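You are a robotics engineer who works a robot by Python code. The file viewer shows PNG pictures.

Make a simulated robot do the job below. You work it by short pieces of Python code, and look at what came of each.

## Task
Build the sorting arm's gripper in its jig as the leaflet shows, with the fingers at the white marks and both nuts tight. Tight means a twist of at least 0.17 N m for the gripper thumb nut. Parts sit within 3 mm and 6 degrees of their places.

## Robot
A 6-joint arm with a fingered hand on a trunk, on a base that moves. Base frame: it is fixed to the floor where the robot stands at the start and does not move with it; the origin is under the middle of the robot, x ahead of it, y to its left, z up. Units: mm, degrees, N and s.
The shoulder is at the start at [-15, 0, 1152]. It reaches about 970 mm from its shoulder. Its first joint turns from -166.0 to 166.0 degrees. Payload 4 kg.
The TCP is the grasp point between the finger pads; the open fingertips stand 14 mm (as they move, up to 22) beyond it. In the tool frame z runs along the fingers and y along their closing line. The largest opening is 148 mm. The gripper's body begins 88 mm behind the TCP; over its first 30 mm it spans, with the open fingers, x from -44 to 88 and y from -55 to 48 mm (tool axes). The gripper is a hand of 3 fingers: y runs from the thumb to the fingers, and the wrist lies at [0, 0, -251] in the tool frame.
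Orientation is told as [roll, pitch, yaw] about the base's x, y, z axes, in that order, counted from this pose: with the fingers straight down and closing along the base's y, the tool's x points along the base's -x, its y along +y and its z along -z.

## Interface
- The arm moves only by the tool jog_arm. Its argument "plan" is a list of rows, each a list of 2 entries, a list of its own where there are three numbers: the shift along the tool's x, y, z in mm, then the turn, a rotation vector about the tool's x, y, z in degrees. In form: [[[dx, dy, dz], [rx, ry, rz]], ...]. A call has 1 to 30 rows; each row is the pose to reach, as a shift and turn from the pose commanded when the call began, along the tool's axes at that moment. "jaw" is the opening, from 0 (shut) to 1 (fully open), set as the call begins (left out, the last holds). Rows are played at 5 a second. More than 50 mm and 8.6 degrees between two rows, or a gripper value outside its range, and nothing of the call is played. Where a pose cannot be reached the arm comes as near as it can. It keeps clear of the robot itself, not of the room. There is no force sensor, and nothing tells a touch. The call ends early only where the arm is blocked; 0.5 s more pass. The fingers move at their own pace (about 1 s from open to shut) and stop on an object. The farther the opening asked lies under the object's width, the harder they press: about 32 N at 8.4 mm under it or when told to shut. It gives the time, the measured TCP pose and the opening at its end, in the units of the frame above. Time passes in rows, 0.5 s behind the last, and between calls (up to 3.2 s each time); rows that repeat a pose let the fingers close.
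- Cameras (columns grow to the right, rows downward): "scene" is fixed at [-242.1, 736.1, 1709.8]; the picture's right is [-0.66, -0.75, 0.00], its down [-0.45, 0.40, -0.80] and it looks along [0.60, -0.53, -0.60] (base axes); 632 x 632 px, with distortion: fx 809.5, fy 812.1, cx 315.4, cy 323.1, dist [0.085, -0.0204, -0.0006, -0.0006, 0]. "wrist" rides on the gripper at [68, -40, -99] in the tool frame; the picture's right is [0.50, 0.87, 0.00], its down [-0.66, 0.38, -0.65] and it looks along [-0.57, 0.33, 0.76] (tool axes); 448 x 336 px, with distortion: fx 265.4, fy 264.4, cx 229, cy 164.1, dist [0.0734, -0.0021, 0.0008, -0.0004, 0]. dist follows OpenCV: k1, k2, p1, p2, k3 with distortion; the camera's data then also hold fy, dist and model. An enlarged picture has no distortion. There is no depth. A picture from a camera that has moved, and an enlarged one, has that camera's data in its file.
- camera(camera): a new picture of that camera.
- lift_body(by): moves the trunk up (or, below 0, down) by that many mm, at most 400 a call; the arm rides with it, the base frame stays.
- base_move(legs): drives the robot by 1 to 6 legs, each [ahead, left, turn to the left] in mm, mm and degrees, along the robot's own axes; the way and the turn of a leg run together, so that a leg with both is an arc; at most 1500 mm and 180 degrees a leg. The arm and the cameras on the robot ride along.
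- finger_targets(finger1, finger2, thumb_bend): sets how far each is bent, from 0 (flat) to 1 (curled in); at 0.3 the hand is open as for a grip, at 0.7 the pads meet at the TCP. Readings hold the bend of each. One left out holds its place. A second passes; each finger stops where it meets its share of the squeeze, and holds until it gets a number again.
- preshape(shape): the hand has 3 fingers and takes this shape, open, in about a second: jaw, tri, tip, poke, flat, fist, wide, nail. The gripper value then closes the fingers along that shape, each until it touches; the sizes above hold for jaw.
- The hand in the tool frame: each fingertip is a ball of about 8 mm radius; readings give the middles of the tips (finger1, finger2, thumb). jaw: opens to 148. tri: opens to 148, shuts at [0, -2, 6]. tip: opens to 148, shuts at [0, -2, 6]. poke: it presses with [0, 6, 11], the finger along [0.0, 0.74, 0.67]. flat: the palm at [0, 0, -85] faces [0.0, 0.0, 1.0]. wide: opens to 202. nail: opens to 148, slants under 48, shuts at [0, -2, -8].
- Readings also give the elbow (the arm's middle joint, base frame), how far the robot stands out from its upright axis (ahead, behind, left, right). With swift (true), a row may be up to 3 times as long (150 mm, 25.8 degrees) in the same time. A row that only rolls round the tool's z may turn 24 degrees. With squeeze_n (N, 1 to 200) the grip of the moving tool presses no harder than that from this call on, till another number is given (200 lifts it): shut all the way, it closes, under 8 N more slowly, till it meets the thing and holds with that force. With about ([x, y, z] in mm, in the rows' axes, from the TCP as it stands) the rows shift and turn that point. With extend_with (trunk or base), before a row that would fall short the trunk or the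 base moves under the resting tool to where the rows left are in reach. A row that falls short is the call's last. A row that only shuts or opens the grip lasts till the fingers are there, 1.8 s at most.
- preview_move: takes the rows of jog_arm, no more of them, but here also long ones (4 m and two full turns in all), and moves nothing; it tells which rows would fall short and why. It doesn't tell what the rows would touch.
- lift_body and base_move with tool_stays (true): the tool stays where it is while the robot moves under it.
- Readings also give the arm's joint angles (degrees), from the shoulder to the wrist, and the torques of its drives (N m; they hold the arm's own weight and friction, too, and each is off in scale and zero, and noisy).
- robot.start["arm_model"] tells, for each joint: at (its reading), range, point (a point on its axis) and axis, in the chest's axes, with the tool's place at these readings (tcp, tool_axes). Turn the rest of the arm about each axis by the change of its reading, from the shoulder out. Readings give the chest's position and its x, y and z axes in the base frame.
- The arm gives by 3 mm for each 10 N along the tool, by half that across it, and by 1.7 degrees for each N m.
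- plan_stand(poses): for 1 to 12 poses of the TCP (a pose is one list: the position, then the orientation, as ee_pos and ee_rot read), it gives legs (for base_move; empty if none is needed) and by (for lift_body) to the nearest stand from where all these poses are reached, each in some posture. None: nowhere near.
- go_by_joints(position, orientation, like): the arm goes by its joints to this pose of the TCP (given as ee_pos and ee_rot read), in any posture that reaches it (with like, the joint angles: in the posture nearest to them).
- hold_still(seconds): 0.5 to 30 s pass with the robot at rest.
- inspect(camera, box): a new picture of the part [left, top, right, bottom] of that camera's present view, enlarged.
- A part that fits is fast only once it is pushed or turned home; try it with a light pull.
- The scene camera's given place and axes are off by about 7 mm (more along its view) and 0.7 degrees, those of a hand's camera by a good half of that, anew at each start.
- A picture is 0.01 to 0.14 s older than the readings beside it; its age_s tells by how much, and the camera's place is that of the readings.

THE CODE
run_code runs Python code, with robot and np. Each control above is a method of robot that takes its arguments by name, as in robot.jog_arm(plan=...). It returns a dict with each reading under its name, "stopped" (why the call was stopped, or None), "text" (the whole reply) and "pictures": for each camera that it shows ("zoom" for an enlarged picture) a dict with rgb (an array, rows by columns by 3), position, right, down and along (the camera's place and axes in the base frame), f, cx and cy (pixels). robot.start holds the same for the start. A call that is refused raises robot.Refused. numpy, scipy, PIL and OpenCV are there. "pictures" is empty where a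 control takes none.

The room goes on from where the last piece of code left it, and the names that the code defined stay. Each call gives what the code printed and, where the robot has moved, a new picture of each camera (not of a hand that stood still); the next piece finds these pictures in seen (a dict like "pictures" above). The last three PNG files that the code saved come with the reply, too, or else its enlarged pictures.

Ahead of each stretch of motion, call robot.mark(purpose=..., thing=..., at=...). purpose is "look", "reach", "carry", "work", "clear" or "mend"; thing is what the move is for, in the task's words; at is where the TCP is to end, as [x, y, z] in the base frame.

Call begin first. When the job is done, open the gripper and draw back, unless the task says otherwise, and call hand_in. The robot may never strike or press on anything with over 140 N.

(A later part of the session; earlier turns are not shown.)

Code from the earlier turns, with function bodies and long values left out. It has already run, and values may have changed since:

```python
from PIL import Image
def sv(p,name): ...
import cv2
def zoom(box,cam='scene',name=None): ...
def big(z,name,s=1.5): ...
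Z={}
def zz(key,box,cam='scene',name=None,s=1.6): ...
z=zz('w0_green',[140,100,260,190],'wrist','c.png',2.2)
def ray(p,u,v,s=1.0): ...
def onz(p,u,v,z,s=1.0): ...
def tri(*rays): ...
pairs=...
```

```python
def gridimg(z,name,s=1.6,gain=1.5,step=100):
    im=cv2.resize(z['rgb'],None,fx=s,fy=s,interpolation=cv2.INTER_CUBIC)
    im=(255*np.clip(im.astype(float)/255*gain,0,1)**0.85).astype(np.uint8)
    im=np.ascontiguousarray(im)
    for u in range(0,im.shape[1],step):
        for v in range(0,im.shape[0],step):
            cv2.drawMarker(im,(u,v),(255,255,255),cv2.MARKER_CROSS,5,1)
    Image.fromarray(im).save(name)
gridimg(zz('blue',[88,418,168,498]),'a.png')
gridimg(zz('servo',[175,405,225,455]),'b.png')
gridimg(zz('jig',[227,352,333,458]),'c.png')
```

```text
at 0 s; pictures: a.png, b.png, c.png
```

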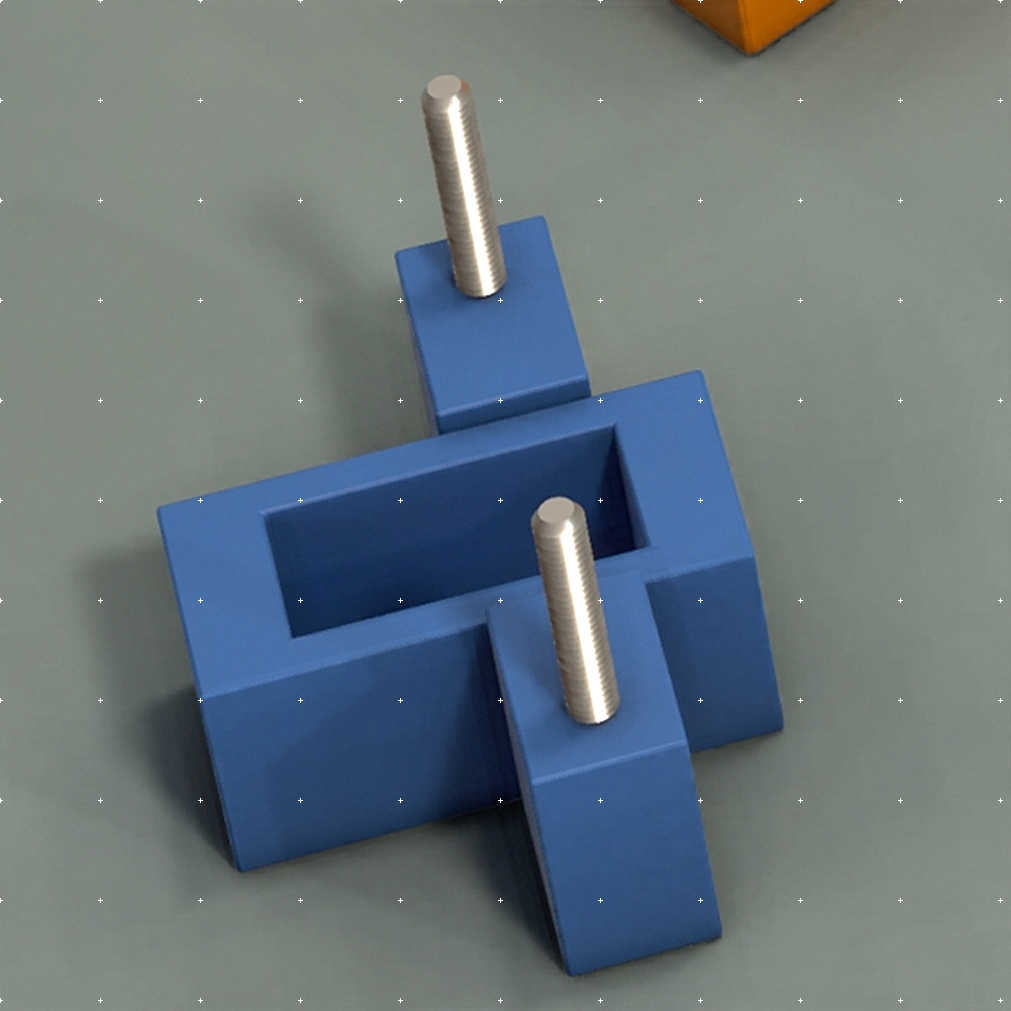

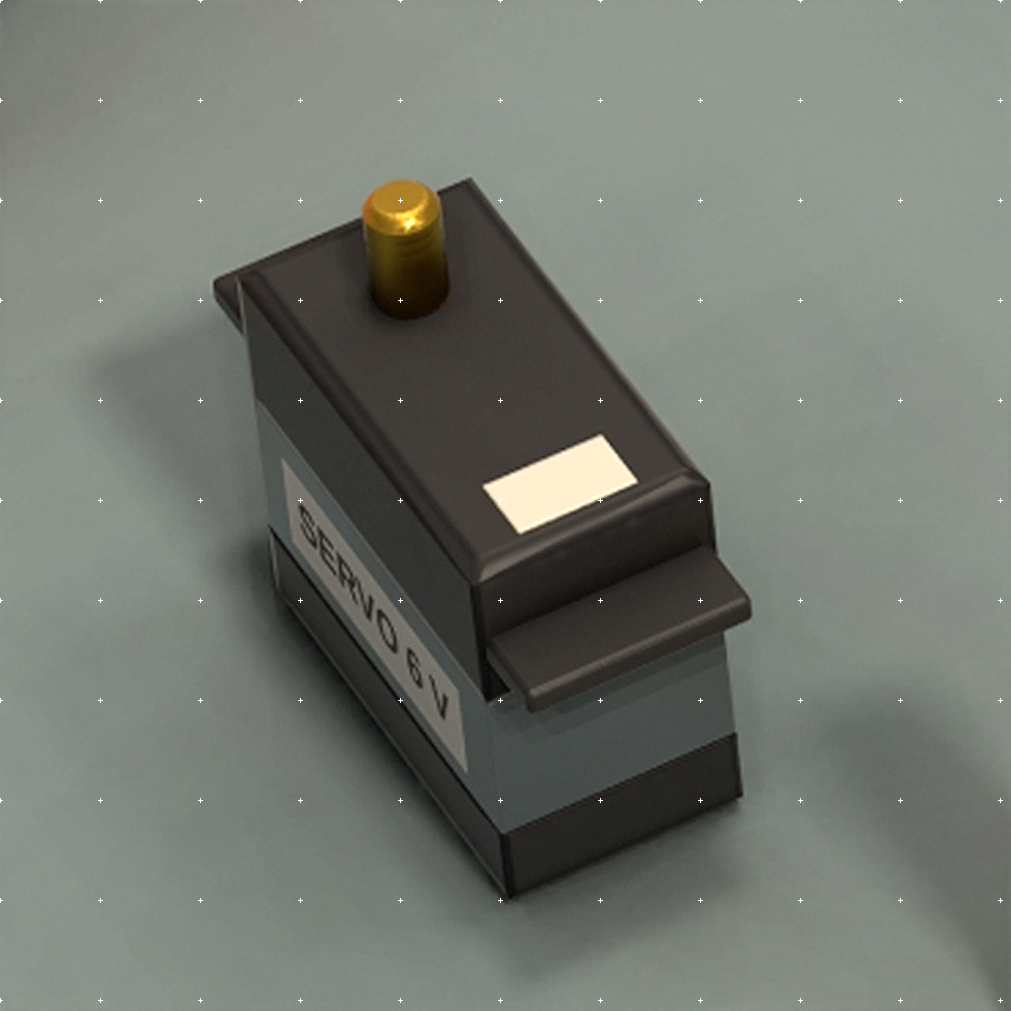

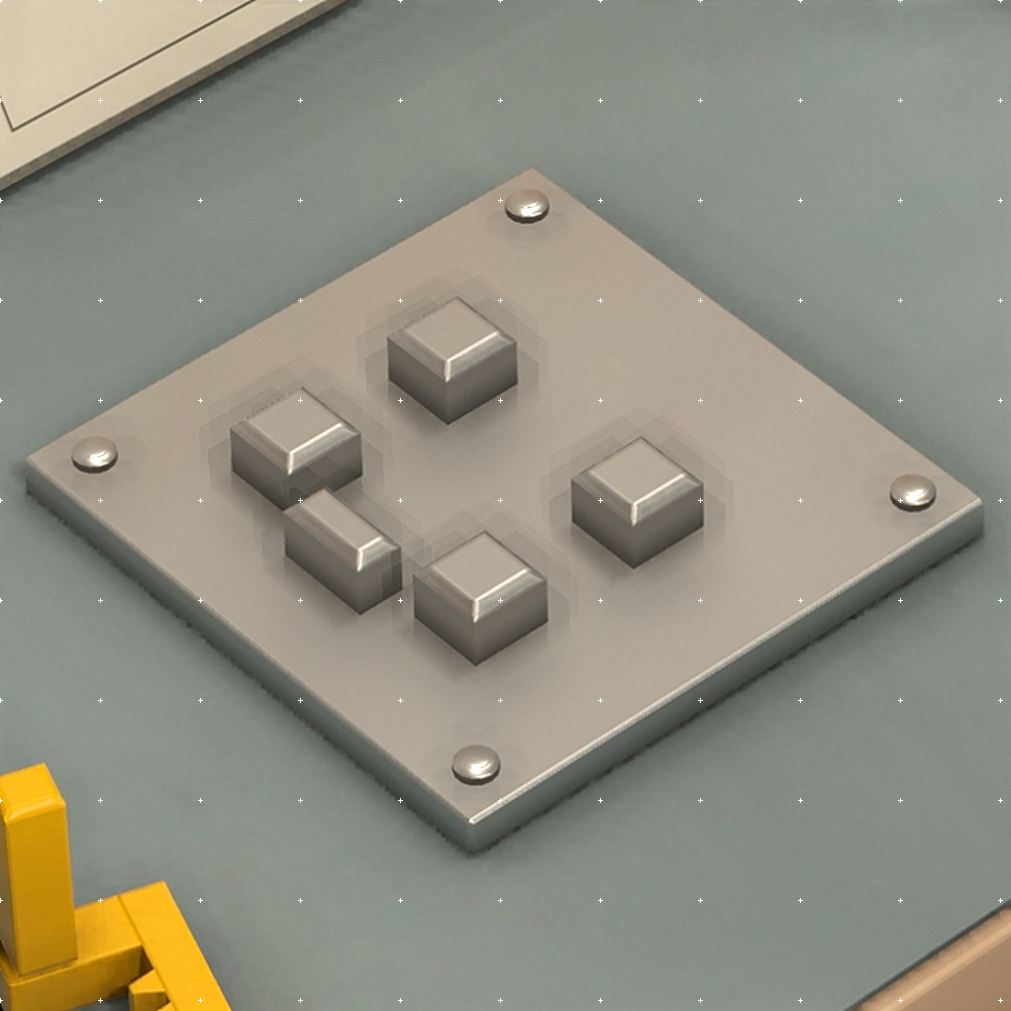

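```python
gridimg(zz('rack1',[212,425,277,490]),'a.png')
gridimg(zz('rack2',[142,332,197,387]),'b.png')
gridimg(zz('pinion',[117,307,157,347]),'c.png')
```

```text
at 0 s; pictures: a.png, b.png, c.png
```

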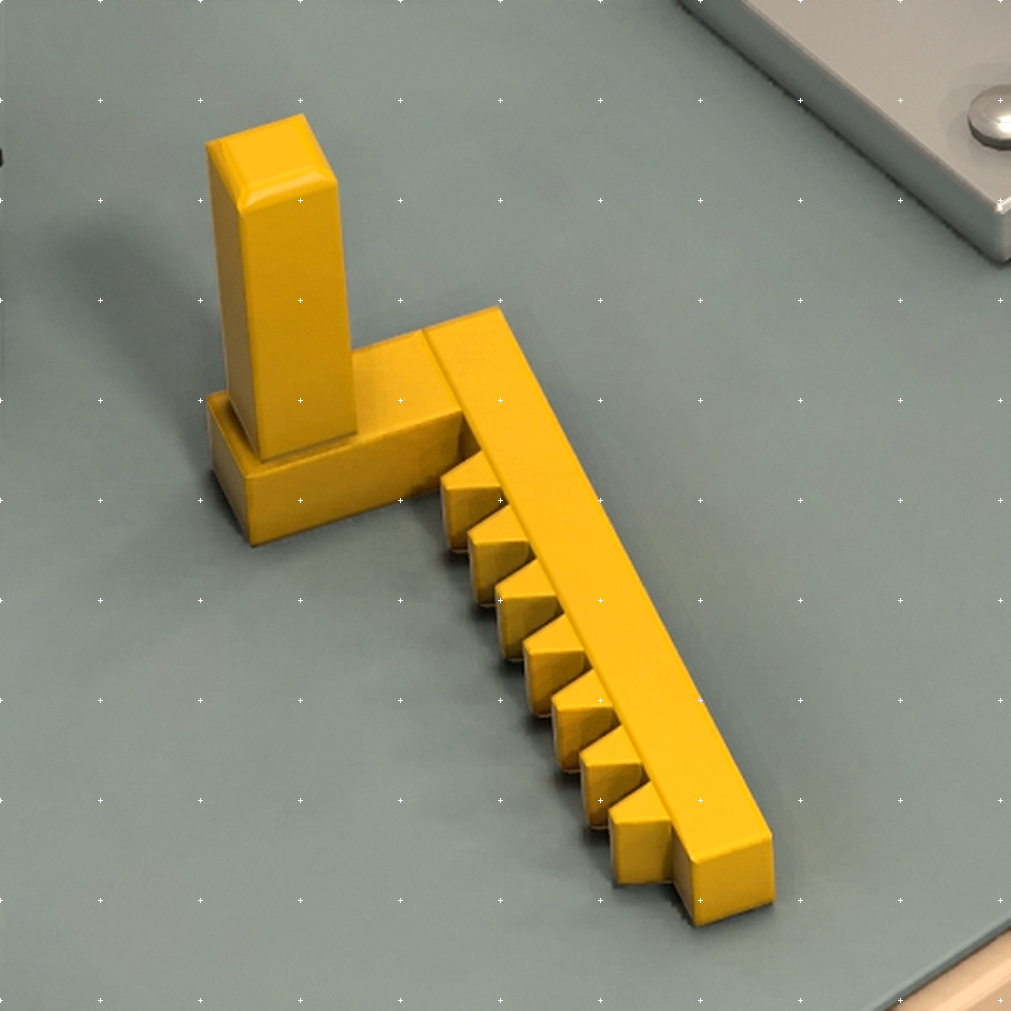

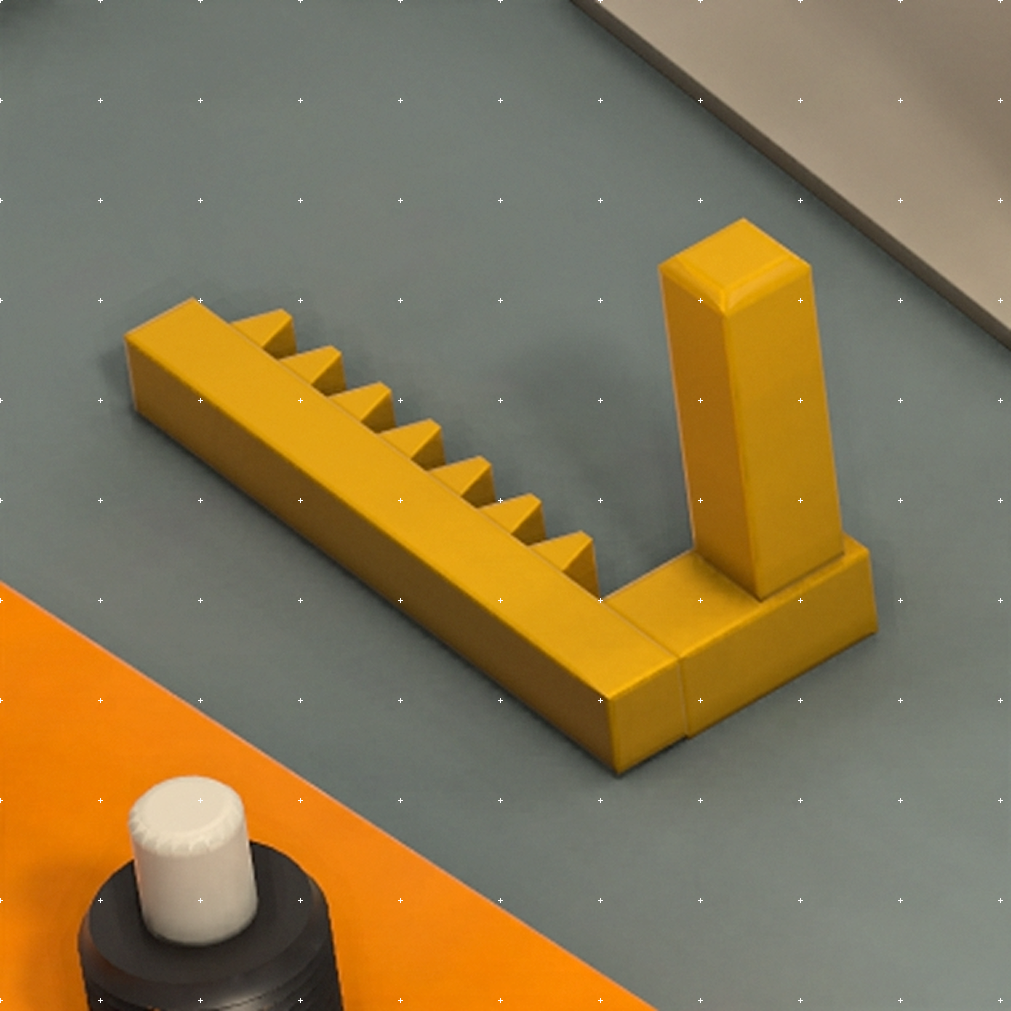

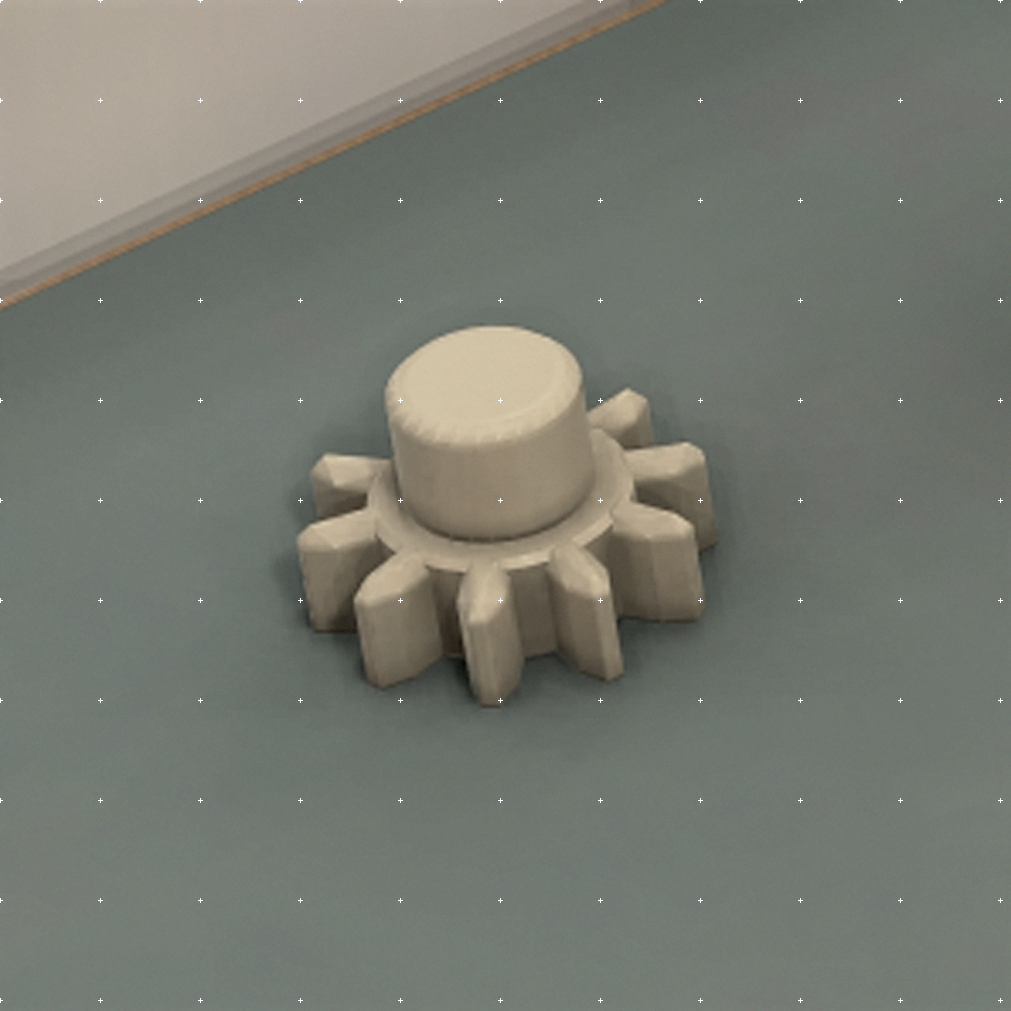

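```python
gridimg(zz('pad1',[133,494,173,534]),'a.png')
gridimg(zz('pad2',[48,355,88,395]),'b.png')
gridimg(zz('bar',[426,286,486,346]),'c.png')
```

```text
at 0 s; pictures: a.png, b.png, c.png
```

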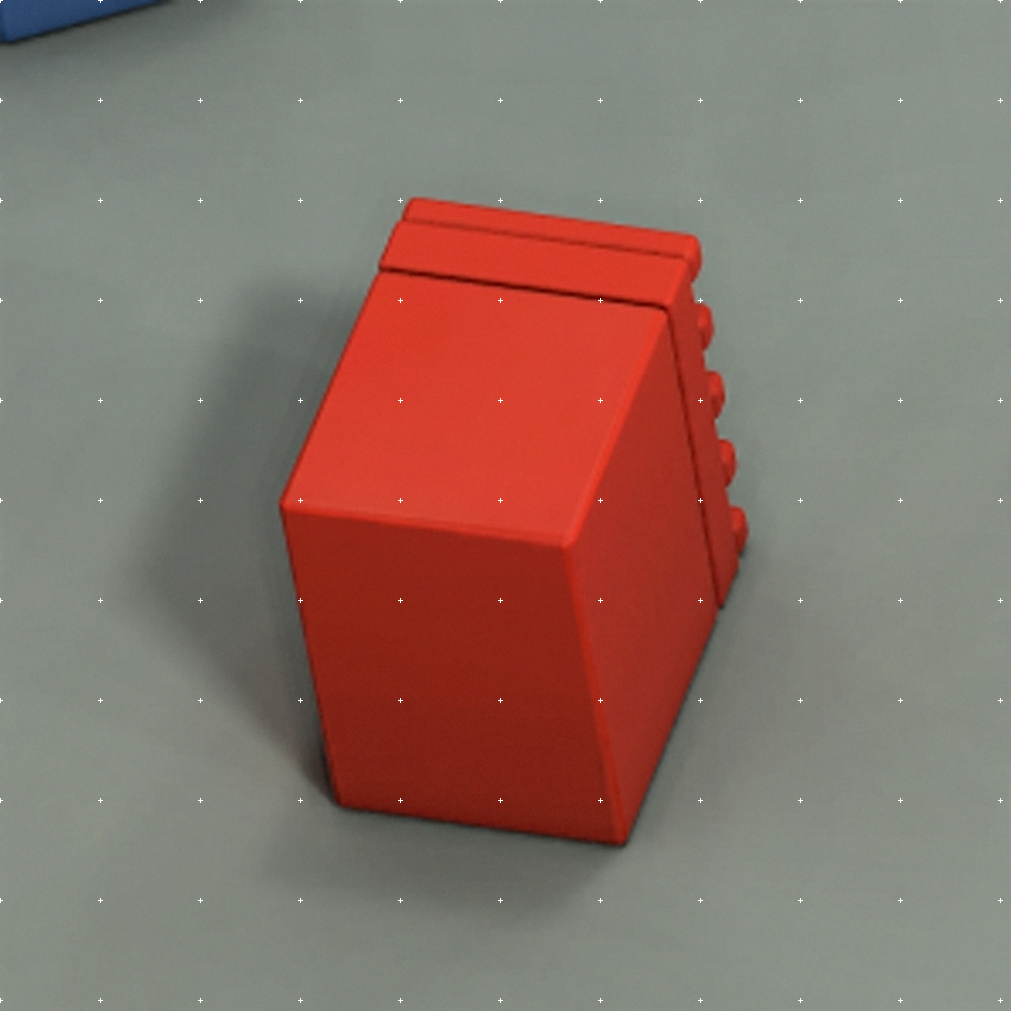

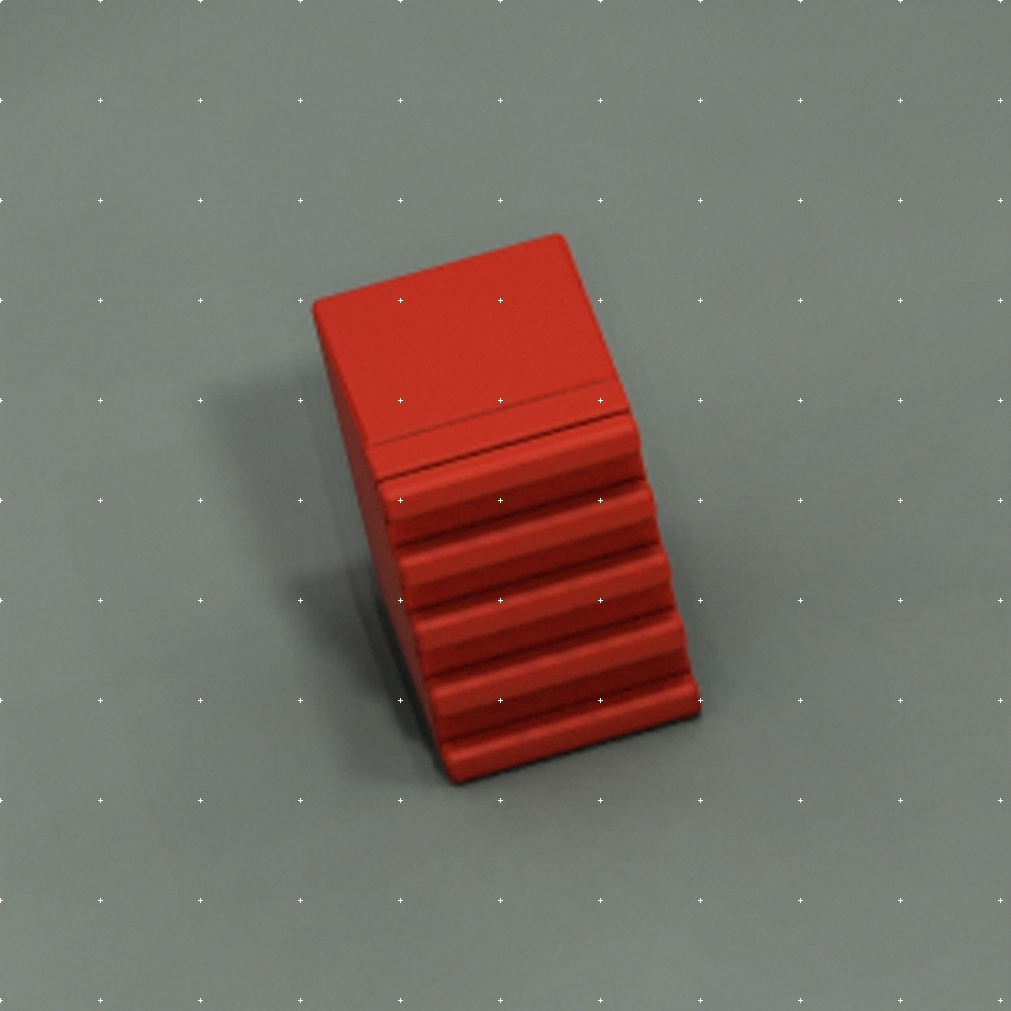

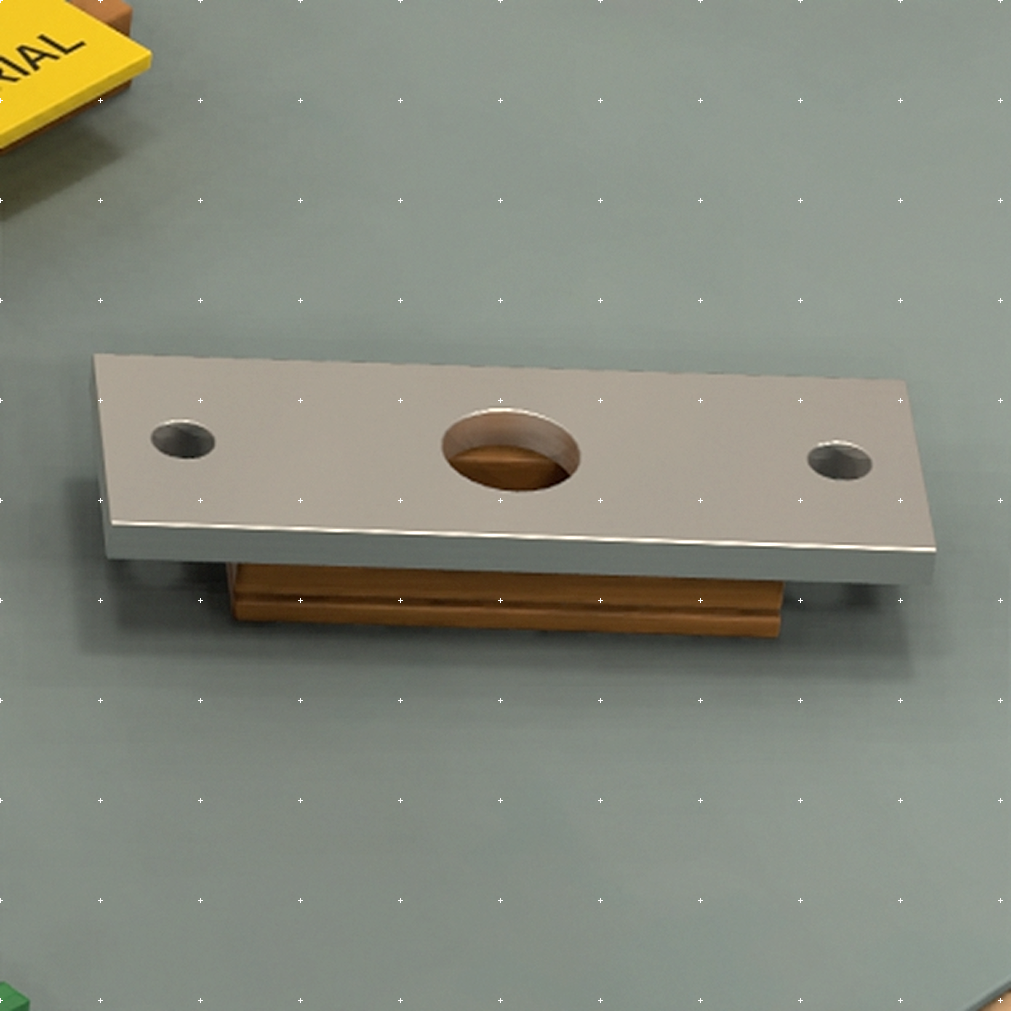

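```python
gridimg(zz('nut1',[344,375,384,415]),'a.png')
gridimg(zz('nut2',[174,469,214,509]),'b.png')
gridimg(zz('green',[355,315,435,395]),'c.png')
```

```text
at 0 s; pictures: a.png, b.png, c.png
```

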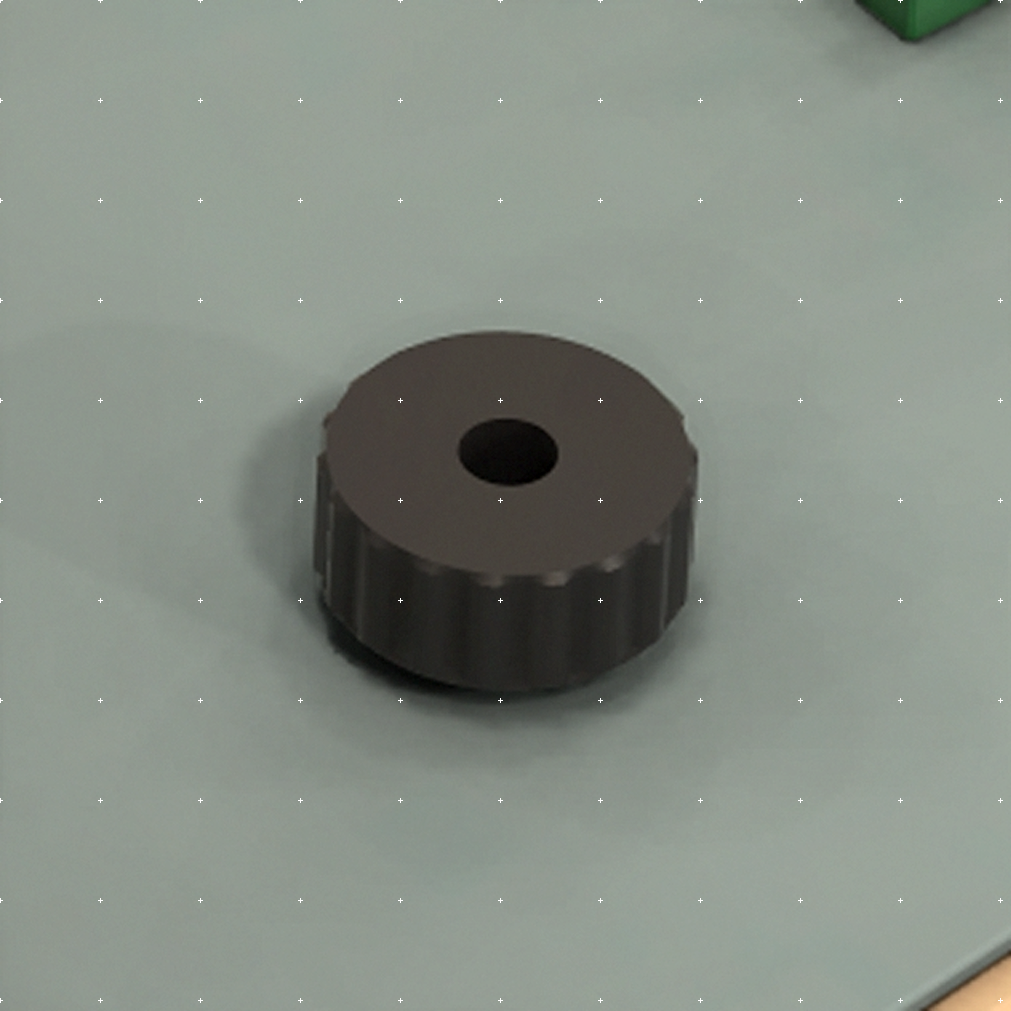

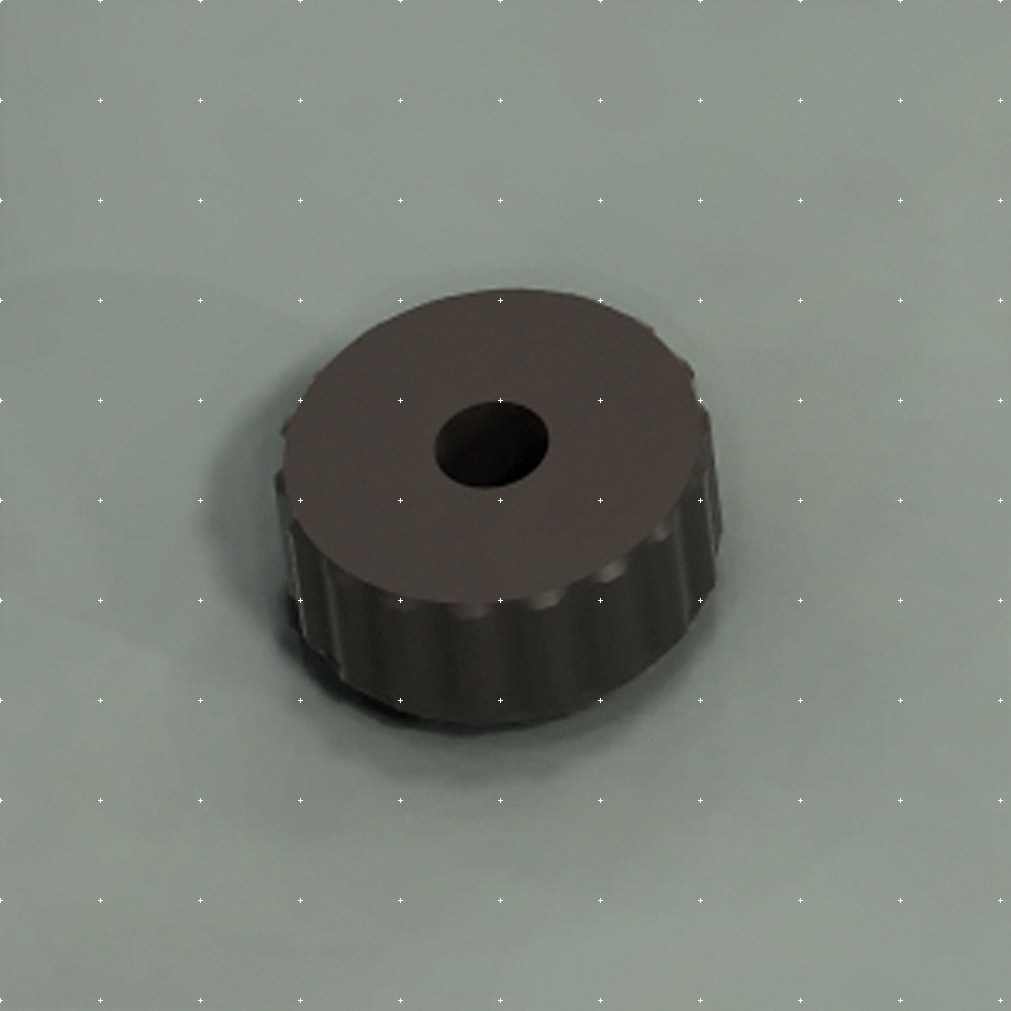

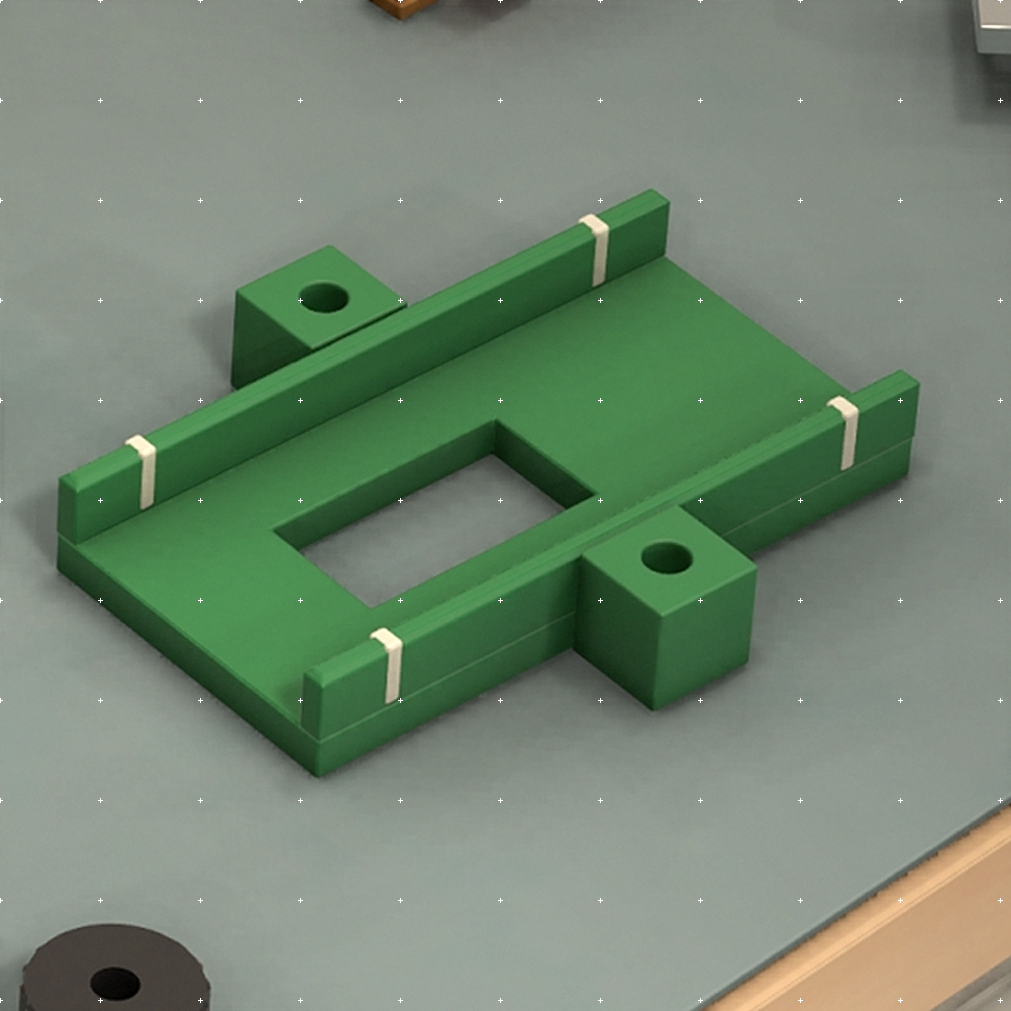

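```python
for n,a,pa,b,pb in [('jig bot nr','jig',(985,535),'w0_jig',(367,167)),('jig bot nl','jig',(473,856),'w0_jig',(773,347)),
 ('green bot','green',(318,778),'w0_green',(641,366)),('green bot2','green',(909,475),'w0_green',(241,145)),
 ('rack bot','rack1',(775,902),'w0_blue',(497,63)),('blue bot','blue',(722,937),'w0_blue',(556,372)),('blue bot2','blue',(784,728),'w0_blue',(464,385)),('servo bot','servo',(742,796),'w0_blue',(261,278))]:
    X,e=tri(ray(Z[a],*pa,1.6),ray(Z[b],*pb,2.2)); print(n,X,np.round(e,1))
T=805.0
def hgt(k,pb,pt,z0=None,s=1.6):
    B=onz(Z[k],*pb,T if z0 is None else z0,s); X,e=tri((B,np.array([0,0,1.])),ray(Z[k],*pt,s)); return B,X[2]-T,e[0]
def P(k,p,h,s=1.6): return onz(Z[k],*p,T+h,s)
print('blue')
for pb,pt in [((240,873),(203,697)),((784,728),(753,555)),((568,977),(532,782)),((722,937),(689,741))]: print(hgt('blue',pb,pt))
print('servo')
for pb,pt in [((510,899),(477,578)),((742,796),(709,480))]: print(hgt('servo',pb,pt))
print('jig')
for pb,pt in [((473,856),(472,822)),((985,535),(983,503))]: print(hgt('jig',pb,pt))
print('green')
for pb,pt in [((318,778),(319,741)),((318,778),(321,682)),((654,711),(660,616)),((748,660),(757,566)),((909,475),(920,382))]: print(hgt('green',pb,pt))
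print('rack1')
for pb,pt in [((696,927),(693,859)),((775,902),(772,833)),((252,547),(248,476))]: print(hgt('rack1',pb,pt))
print('rack2')
for pb,pt in [((617,777),(610,699)),((878,630),(868,550))]: print(hgt('rack2',pb,pt))
print('pad1')
for pb,pt in [((338,806),(280,505)),((626,847),(569,547))]: print(hgt('pad1',pb,pt))
```

```text
jig bot nr [475.3  71.3 804.8] [0.1 0.1]
jig bot nl [473.  186.4 805.8] [0.1 0.1]
green bot [477.2 -46.4 803.4] [0.9 0.9]
green bot2 [ 469.1 -156.4  801.9] [1.3 1.3]
rack bot [420.8 256.8 807.9] [0.1 0.1]
blue bot [521.7 392.7 807. ] [1.2 1.2]
blue bot2 [544.1 370.2 807. ] [1. 1.]
servo bot [535.2 265.4 807.2] [0.6 0.6]
blue
(array([566.9, 428.8, 805. ]), np.float64(29.313376847852055), 0.13929156993552766)
(array([544.5, 369.6, 805. ]), np.float64(29.021432822113297), 0.026202801174403583)
(array([528.3, 408.6, 805. ]), np.float64(32.38255167241641), 0.14799854915937757)
(array([521.8, 392.2, 805. ]), np.float64(32.55802400392213), 0.17511275957677075)
servo
(array([539. , 284.1, 805. ]), np.float64(33.88102292851397), 0.20341563838556437)
(array([536.2, 264.5, 805. ]), np.float64(33.48504050795111), 0.03649935175906712)
jig
(array([473.8, 185.9, 805. ]), np.float64(7.761744758397185), 0.029940123606733617)
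(array([475.3,  71.5, 805. ]), np.float64(7.399262405846343), 0.21153940834169607)
green
(array([477.1, -45.4, 805. ]), np.float64(6.545632717207695), 0.08909146591557314)
(array([477.1, -45.4, 805. ]), np.float64(16.91216425331345), 0.20303218689883282)
(array([456.7, -89.8, 805. ]), np.float64(16.78359859174293), 0.15974579677102774)
(array([ 455.6, -107.4,  805. ]), np.float64(16.685999294745443), 0.004330323447992122)
(array([ 468.4, -154. ,  805. ]), np.float64(16.677229899175813), 0.07955966309037782)
rack1
(array([425.3, 262.8, 805. ]), np.float64(9.369637794612004), 0.06161308648672212)
(array([422.8, 255.3, 805. ]), np.float64(9.514874791331295), 0.046645354804492244)
(array([492.6, 265.1, 805. ]), np.float64(9.819695162178391), 0.12145818781787025)
rack2
(array([713.7, 213.5, 805. ]), np.float64(9.409760140208618), 0.1602694220288415)
(array([715.3, 183.1, 805. ]), np.float64(9.760193772898674), 0.016137980638339187)
pad1
(array([468. , 423.5, 805. ]), np.float64(25.232637649475805), 0.017447195953300947)
(array([455.1, 413.1, 805. ]), np.float64(25.1973302739068), 0.09509916044061875)
at 0 s; pictures: none, as the robot has not moved
```

```python
def local(pts,o,ang):
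    c,s=np.cos(np.radians(ang)),np.sin(np.radians(ang))
    return [np.round([ (p[0]-o[0])*c+(p[1]-o[1])*s, -(p[0]-o[0])*s+(p[1]-o[1])*c ],1).tolist() for p in pts]
def angd(v): return np.degrees(np.arctan2(v[1],v[0]))
# blue
sa=P('blue',(479,276),32.5); sb=P('blue',(592,702),32.5); o=(sa+sb)/2; a=angd(sa-sb)+90
print('blue',o,a,np.linalg.norm(sa-sb), hgt('blue',(479,276),(445,87),T+32.5),hgt('blue',(592,702),(557,510),T+32.5))
print(' body',local([P('blue',p,29.2) for p in [(157,509),(702,370),(753,555),(203,697)]],o,a))
print(' pocket',local([P('blue',p,29.2) for p in [(263,513),(616,423),(650,546),(292,638)]],o,a))
print(' arms',local([P('blue',p,32.5) for p in [(395,254),(544,215),(587,377),(437,417),(486,608),(532,782),(689,741)]],o,a))
print(' stud dia',np.linalg.norm(P('blue',(565,706),32.5)-P('blue',(619,698),32.5)))
# servo
c=[P('servo',p,33.7) for p in [(240,279),(472,178),(709,480),(477,578)]]
sh=P('servo',(410,288),33.7); a=angd((c[2]+c[3])-(c[0]+c[1])); print('servo',sh,a,local(c,sh,a),hgt('servo',(410,288),(402,198),T+33.7))
print(' label',local([P('servo',p,33.7) for p in [(483,487),(601,435),(637,482),(520,533)]],sh,a), 'dia',np.linalg.norm(P('servo',(371,296),33.7)-P('servo',(449,280),33.7)))
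print(' tab',hgt('servo',(510,899),(492,640)),[local([P('servo',p,h) for p in [(492,640),(712,549),(752,600),(531,695),(213,283)]],sh,a) for h in (25,26,27)])
# jig
hj=7.6
c=[P('jig',p,hj) for p in [(26,462),(534,168),(984,502),(472,824)]]; print('jig',c)
for nm,q in [('FL',[(232,470),(289,510),(362,473)]),('FR',[(389,381),(448,424),(517,382)]),('NR',[(572,525),(633,569),(704,524)]),('NL',[(415,620),(476,665),(548,620)]),('stop',[(286,555),(361,614),(402,587)])]:
    print(nm,[np.round(P('jig',p,hj)[:2],1).tolist() for p in q])
print(hgt('jig',(633,569),(633,523),T+hj),hgt('jig',(633,569),(634,503),T+hj))
# green
ha=P('green',(324,297),16.8); hb=P('green',(666,557),16.8); o=(ha+hb)/2; a=angd(ha-hb)+90
print('green',o,a,np.linalg.norm(ha-hb))
print(' bottom',local([P('green',p,0) for p in [(57,571),(318,778),(909,475),(654,711),(748,660),(574,648)]],o,a))
print(' floor',local([P('green',p,6.5) for p in [(57,536),(77,543),(666,256),(319,741),(302,724),(273,531),(496,420),(595,494),(372,608)]],o,a))
print(' top',local([P('green',p,16.8) for p in [(236,292),(329,245),(407,304),(312,348),(581,557),(660,616),(757,566),(679,506),(60,478),(652,188),(670,201),(902,369),(920,382),(321,682),(303,670)]],o,a))
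print(' marks',local([P('green',p,16.8) for p in [(140,442),(593,220),(842,403),(386,635)]],o,a),'hole',np.linalg.norm(P('green',(641,557),16.8)-P('green',(692,557),16.8)))
# rack1
q=[P('rack1',p,9.6) for p in [(499,306),(772,833),(693,859),(423,330),(462,410),(248,476),(207,399)]]
a=angd(q[1]-q[0]); print('rack1',q[0],a,local(q,q[0],a))
print(' post',local([P('rack1',p,9.6) for p in [(261,460),(357,433),(228,398)]],q[0],a),hgt('rack1',(261,460),(243,210),T+9.6),hgt('rack1',(261,460),(243,195),T+9.6))
print(' teeth',local([P('rack1',p,9.6) for p in [(444,483),(471,536),(499,591),(526,646),(555,702),(583,758),(612,816),(483,450),(501,486),(650,782),(671,821)]],q[0],a))
q=[P('rack2',p,9.6) for p in [(610,699),(124,336),(192,297),(680,658),(603,599),(868,550)]]
a=angd(q[1]-q[0]); print('rack2',q[0],a,local(q,q[0],a))
print(' post',local([P('rack2',p,9.6) for p in [(760,600),(844,553),(694,549)]],q[0],a),hgt('rack2',(760,600),(726,313),T+9.6))
print(' teeth',local([P('rack2',p,9.6) for p in [(587,535),(536,497),(486,460),(436,422),(386,386),(337,349),(288,313)]],q[0],a))
# pads
q=[P('pad1',p,25.2) for p in [(280,505),(569,547),(668,308),(380,270),(688,258),(402,221),(698,238),(412,197)]]
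a=angd((q[2]+q[3])-(q[0]+q[1])); o=(q[0]+q[1])/2; print('pad1',o,a,local(q,o,a))
q=[P('pad2',p,25.2) for p in [(312,302),(562,232),(612,379),(369,446),(629,410),(378,481)]]
a=angd((q[4]+q[5])-(q[0]+q[1])); o=(q[0]+q[1])/2; print('pad2',o,a,local(q,o,a))
# nuts
for h in (10,11,12):
    print('nut1',h,P('nut1',(508,452),h),P('nut1',(508,575),h),P('nut1',(505,692),0),np.linalg.norm(P('nut1',(326,452),h)-P('nut1',(690,452),h)),np.linalg.norm(P('nut1',(458,452),h)-P('nut1',(558,452),h)))
print('nut2',P('nut2',(492,444),11))
# pinion
tips=[P('pinion',p,0) for p in [(318,629),(380,686),(489,706),(614,680),(700,617),(716,540)]]
A=np.array([[2*p[0],2*p[1],1] for p in tips]); b=np.array([p[0]**2+p[1]**2 for p in tips]); s_=np.linalg.lstsq(A,b,rcond=None)[0]
print('pinion',s_[:2],np.sqrt(s_[2]+s_[0]**2+s_[1]**2),[round(angd(p[:2]-s_[:2]),1) for p in tips])
X,e=tri((np.array([s_[0],s_[1],T]),np.array([0,0,1.])),ray(Z['pinion'],484,379,1.6)); print(X,e, np.linalg.norm(P('pinion',(386,400),19)-P('pinion',(583,380),19)))
X,e=tri((np.array([s_[0],s_[1],T]),np.array([0,0,1.])),ray(Z['pinion'],498,487,1.6)); print(X,e)
# bar
for h in (14,17,20):
    ha=P('bar',(183,439),h); hb=P('bar',(840,460),h); o=(ha+hb)/2; a=angd(ha-hb)
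    print('bar',h,o,a,np.linalg.norm(ha-hb),local([P('bar',p,h) for p in [(94,354),(906,381),(936,549),(111,521),(441,447),(581,453),(151,438),(215,441)]],o,a),local([P('bar',p,0) for p in [(237,620),(779,636)]],o,a),hgt('bar',(107,557),(111,521),T+h-4))
```

```text
blue [567.8 384.1 837.5] 69.1831273048309 72.22689111918172 (array([601.5, 371.3, 837.5]), np.float64(63.25900485156524), 0.15592273924600789) (array([534. , 397. , 837.5]), np.float64(63.43855837317801), 0.1012601156666008)
 body [[41.5, -14.8], [-22.0, -14.8], [-21.8, 16.7], [41.1, 16.6]]
 pocket [[30.1, -9.8], [-10.9, -9.8], [-10.9, 11.2], [30.2, 11.0]]
 arms [[8.7, -43.3], [-9.1, -43.6], [-8.9, -15.0], [8.7, -14.7], [8.7, 17.5], [8.5, 45.8], [-9.2, 45.8]]
 stud dia 6.024573049011855
servo [568.2 269.5 838.7] 172.26546226588164 [[-8.1, -10.4], [-8.3, 9.5], [31.2, 9.3], [30.9, -10.1]] (array([568.2, 269.5, 838.7]), np.float64(43.03859809438609), 0.10906810545708462)
 label [[22.5, -5.3], [22.4, 4.7], [28.4, 4.6], [28.4, -5.2]] dia 6.0146645848009355
 tab (array([539. , 284.1, 805. ]), np.float64(27.29981453567825), 0.48229573836511813) [[[29.1, -8.7], [29.6, 9.6], [36.2, 9.6], [35.9, -9.0], [-17.6, -8.9]], [[30.0, -9.1], [30.6, 9.2], [37.1, 9.1], [36.9, -9.4], [-16.6, -9.3]], [[31.0, -9.5], [31.5, 8.8], [38.0, 8.7], [37.8, -9.8], [-15.6, -9.7]]]
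jig [array([591.9, 188.3, 812.6]), array([594.6,  72.9, 812.6]), array([475.5,  71.6, 812.6]), array([473.5, 186. , 812.6])]
FL [[566.9, 163.0], [552.5, 161.9], [551.5, 146.8]]
FR [[567.0, 128.5], [551.5, 127.8], [552.0, 111.9]]
NR [[517.7, 128.1], [502.4, 127.4], [503.0, 111.1]]
NL [[517.1, 162.8], [501.9, 162.0], [502.3, 146.1]]
stop [[544.0, 169.2], [524.2, 168.7], [524.8, 159.4]]
(array([502.4, 127.4, 812.6]), np.float64(18.122623222231027), 0.0857187844430529) (array([502.4, 127.4, 812.6]), np.float64(22.660516723767955), 0.20664906145398693)
green [ 500.9 -102.3  821.8] 85.25193120497555 71.96799922203732
 bottom [[55.2, -26.8], [54.7, 28.5], [-54.2, 28.1], [8.8, 45.1], [-8.8, 44.7], [8.7, 28.5]]
 floor [[55.6, -26.7], [54.3, -23.9], [-54.5, -23.8], [54.8, 28.3], [54.4, 24.2], [30.9, -9.7], [-10.1, -9.9], [-10.3, 10.8], [30.8, 11.2]]
 top [[9.2, -44.3], [-8.4, -44.7], [-8.3, -27.8], [8.9, -28.1], [9.3, 29.1], [9.1, 44.9], [-8.7, 44.8], [-8.8, 28.8], [55.5, -26.7], [-54.1, -27.4], [-54.1, -23.5], [-54.2, 24.7], [-54.2, 28.4], [54.9, 28.1], [55.3, 24.7]]
 marks [[41.6, -26.2], [-42.3, -26.8], [-42.2, 25.4], [41.5, 25.8]] hole 6.959374753542598
rack1 [494.8 232.5 814.6] 162.48694967784837 [[0.0, -0.0], [75.6, -0.0], [75.6, -8.0], [0.1, -8.0], [11.9, -8.1], [11.8, -30.1], [0.4, -30.4]]
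 post [[10.3, -28.3], [10.6, -18.5], [1.1, -28.5]] (array([493.5, 262.6, 814.6]), np.float64(43.52601062958968), 0.22260330254074787) (array([493.5, 262.6, 814.6]), np.float64(45.51092994842293), 0.2867803035688651)
 teeth [[20.4, -13.0], [28.1, -13.0], [36.0, -13.0], [43.8, -13.1], [51.7, -13.0], [59.5, -13.0], [67.5, -13.0], [17.8, -8.1], [23.0, -8.1], [64.9, -8.3], [70.3, -8.2]]
rack2 [713.3 213.3 814.6] 3.677129794822037 [[0.0, 0.0], [76.0, 0.0], [76.3, -8.1], [0.1, -8.2], [12.1, -8.4], [0.3, -30.3]]
 post [[1.6, -18.6], [1.5, -28.4], [11.9, -18.9]] (array([716.1, 194.8, 814.6]), np.float64(43.85554451796577), 0.10445354009953144)
 teeth [[20.7, -13.0], [28.6, -13.1], [36.4, -13.1], [44.4, -13.2], [52.1, -13.1], [60.0, -13.2], [67.8, -13.2]]
pad1 [461.6 418.4 830.2] -50.91851581434018 [[0.1, 8.3], [-0.1, -8.3], [16.9, -8.3], [16.8, 8.3], [20.5, -8.2], [20.4, 8.2], [21.9, -8.3], [22.1, 8.2]]
pad2 [828.4 353.2 830.2] 164.4368553867443 [[0.0, -8.3], [-0.0, 8.3], [16.8, 8.0], [16.7, -8.1], [20.5, 8.3], [20.5, -8.3]]
nut1 10 [457.5  12.3 815. ] [448.9  20.6 815. ] [448.6  20.7 805. ] 23.80199186650301 6.539008754533984
nut1 11 [456.7  13.1 816. ] [448.1  21.4 816. ] [448.6  20.7 805. ] 23.775391517970796 6.531700966475581
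nut1 12 [455.9  13.9 817. ] [447.4  22.2 817. ] [448.6  20.7 805. ] 23.748791169438817 6.524393178417348
nut2 [475.3 338.9 816. ]
pinion [864.6 196.2] 14.559478067207074 [np.float64(70.4), np.float64(106.0), np.float64(140.5), np.float64(176.7), np.float64(-147.3), np.float64(-110.1)]
[864.6 196.2 823.6] [0.007526784799796451, 0.007526784799694444] 14.014085275131102
[864.6 196.3 813.9] [0.12554724904903988, 0.12554724904898681]
bar 14 [ 501.3 -269.   819. ] 45.478625479791845 71.97429661558235 [[44.8, -15.6], [-44.8, -15.4], [-44.7, 16.0], [44.8, 15.8], [7.7, -0.0], [-7.6, 0.2], [39.5, 0.0], [32.5, 0.2]] [[29.7, 14.3], [-29.5, 14.0]] (array([ 520.7, -225. ,  815. ]), np.float64(14.900009504734498), 0.0069301110332141555)
bar 17 [ 498.8 -265.6  822. ] 45.47862547979198 71.73190450753687 [[44.7, -15.6], [-44.7, -15.3], [-44.6, 16.0], [44.7, 15.7], [7.7, -0.0], [-7.6, 0.2], [39.4, 0.0], [32.4, 0.2]] [[29.1, 10.1], [-30.2, 9.8]] (array([ 518.2, -221.8,  818. ]), np.float64(17.88358122074476), 0.006906876418722178)
bar 20 [ 496.3 -262.2  825. ] 45.47862547979198 71.48951239949172 [[44.5, -15.5], [-44.5, -15.3], [-44.4, 15.9], [44.5, 15.7], [7.6, -0.0], [-7.6, 0.2], [39.2, 0.0], [32.3, 0.2]] [[28.4, 6.0], [-30.9, 5.7]] (array([ 515.6, -218.6,  821. ]), np.float64(20.867152936754792), 0.0068836418041411515)
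at 0 s; pictures: none, as the robot has not moved
```

```python
S0=robot.start['pictures']['scene']
print('back edge',P('pinion',(0,305),0),P('pinion',(660,0),0))
print('front edge',onz(S0,150,572,T),onz(S0,600,272,T),'left edge',onz(S0,0,400,T))
print('board bottom L',P('s_jig',(78,138),0),'R',onz(S0,398,281,T),'stand corner',P('s_far',(753,222),0))
bl=P('s_jig',(78,138),0)
o,d=ray(S0,160,205); 
for t in (0,10,20): print(o+d*((bl[1]+t-o[1])/d[1]))
print('lid',[P('s_far',p,20) for p in [(333,605),(562,463),(878,669),(646,822)]])
print('switches',onz(S0,308,340,T),onz(S0,340,343,T),'plates',onz(S0,392,308,T+12),onz(S0,420,295,T+12))
gridimg(zz('f_a',[485,170,565,250]),'a.png')
gridimg(zz('f_b',[552,185,632,285]),'b.png')
gridimg(zz('top',[440,0,632,192]),'c.png')
```

```text
back edge [919.5 206.9 805. ] [920.6 149.4 805. ]
front edge [400.3 459.4 805. ] [ 413.9 -606.2  805. ] left edge [848.7 462.6 805. ]
board bottom L [661.7 147.2 805. ] R [ 660.5 -279.7  805. ] stand corner [853.3 150.  805. ]
[ 809.7  147.2 1067.6]
[ 791.8  157.2 1078.5]
[ 773.9  167.2 1089.4]
lid [array([763.7, 326.7, 825. ]), array([774.3, 255.4, 825. ]), array([655.2, 239.4, 825. ]), array([645.9, 310.6, 825. ])]
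switches [635.3 -19.2 805. ] [590.4 -56.8 805. ] plates [ 592.6 -192.1  817. ] [ 586.9 -263.1  817. ]
at 0 s; pictures: a.png, b.png, c.png
```

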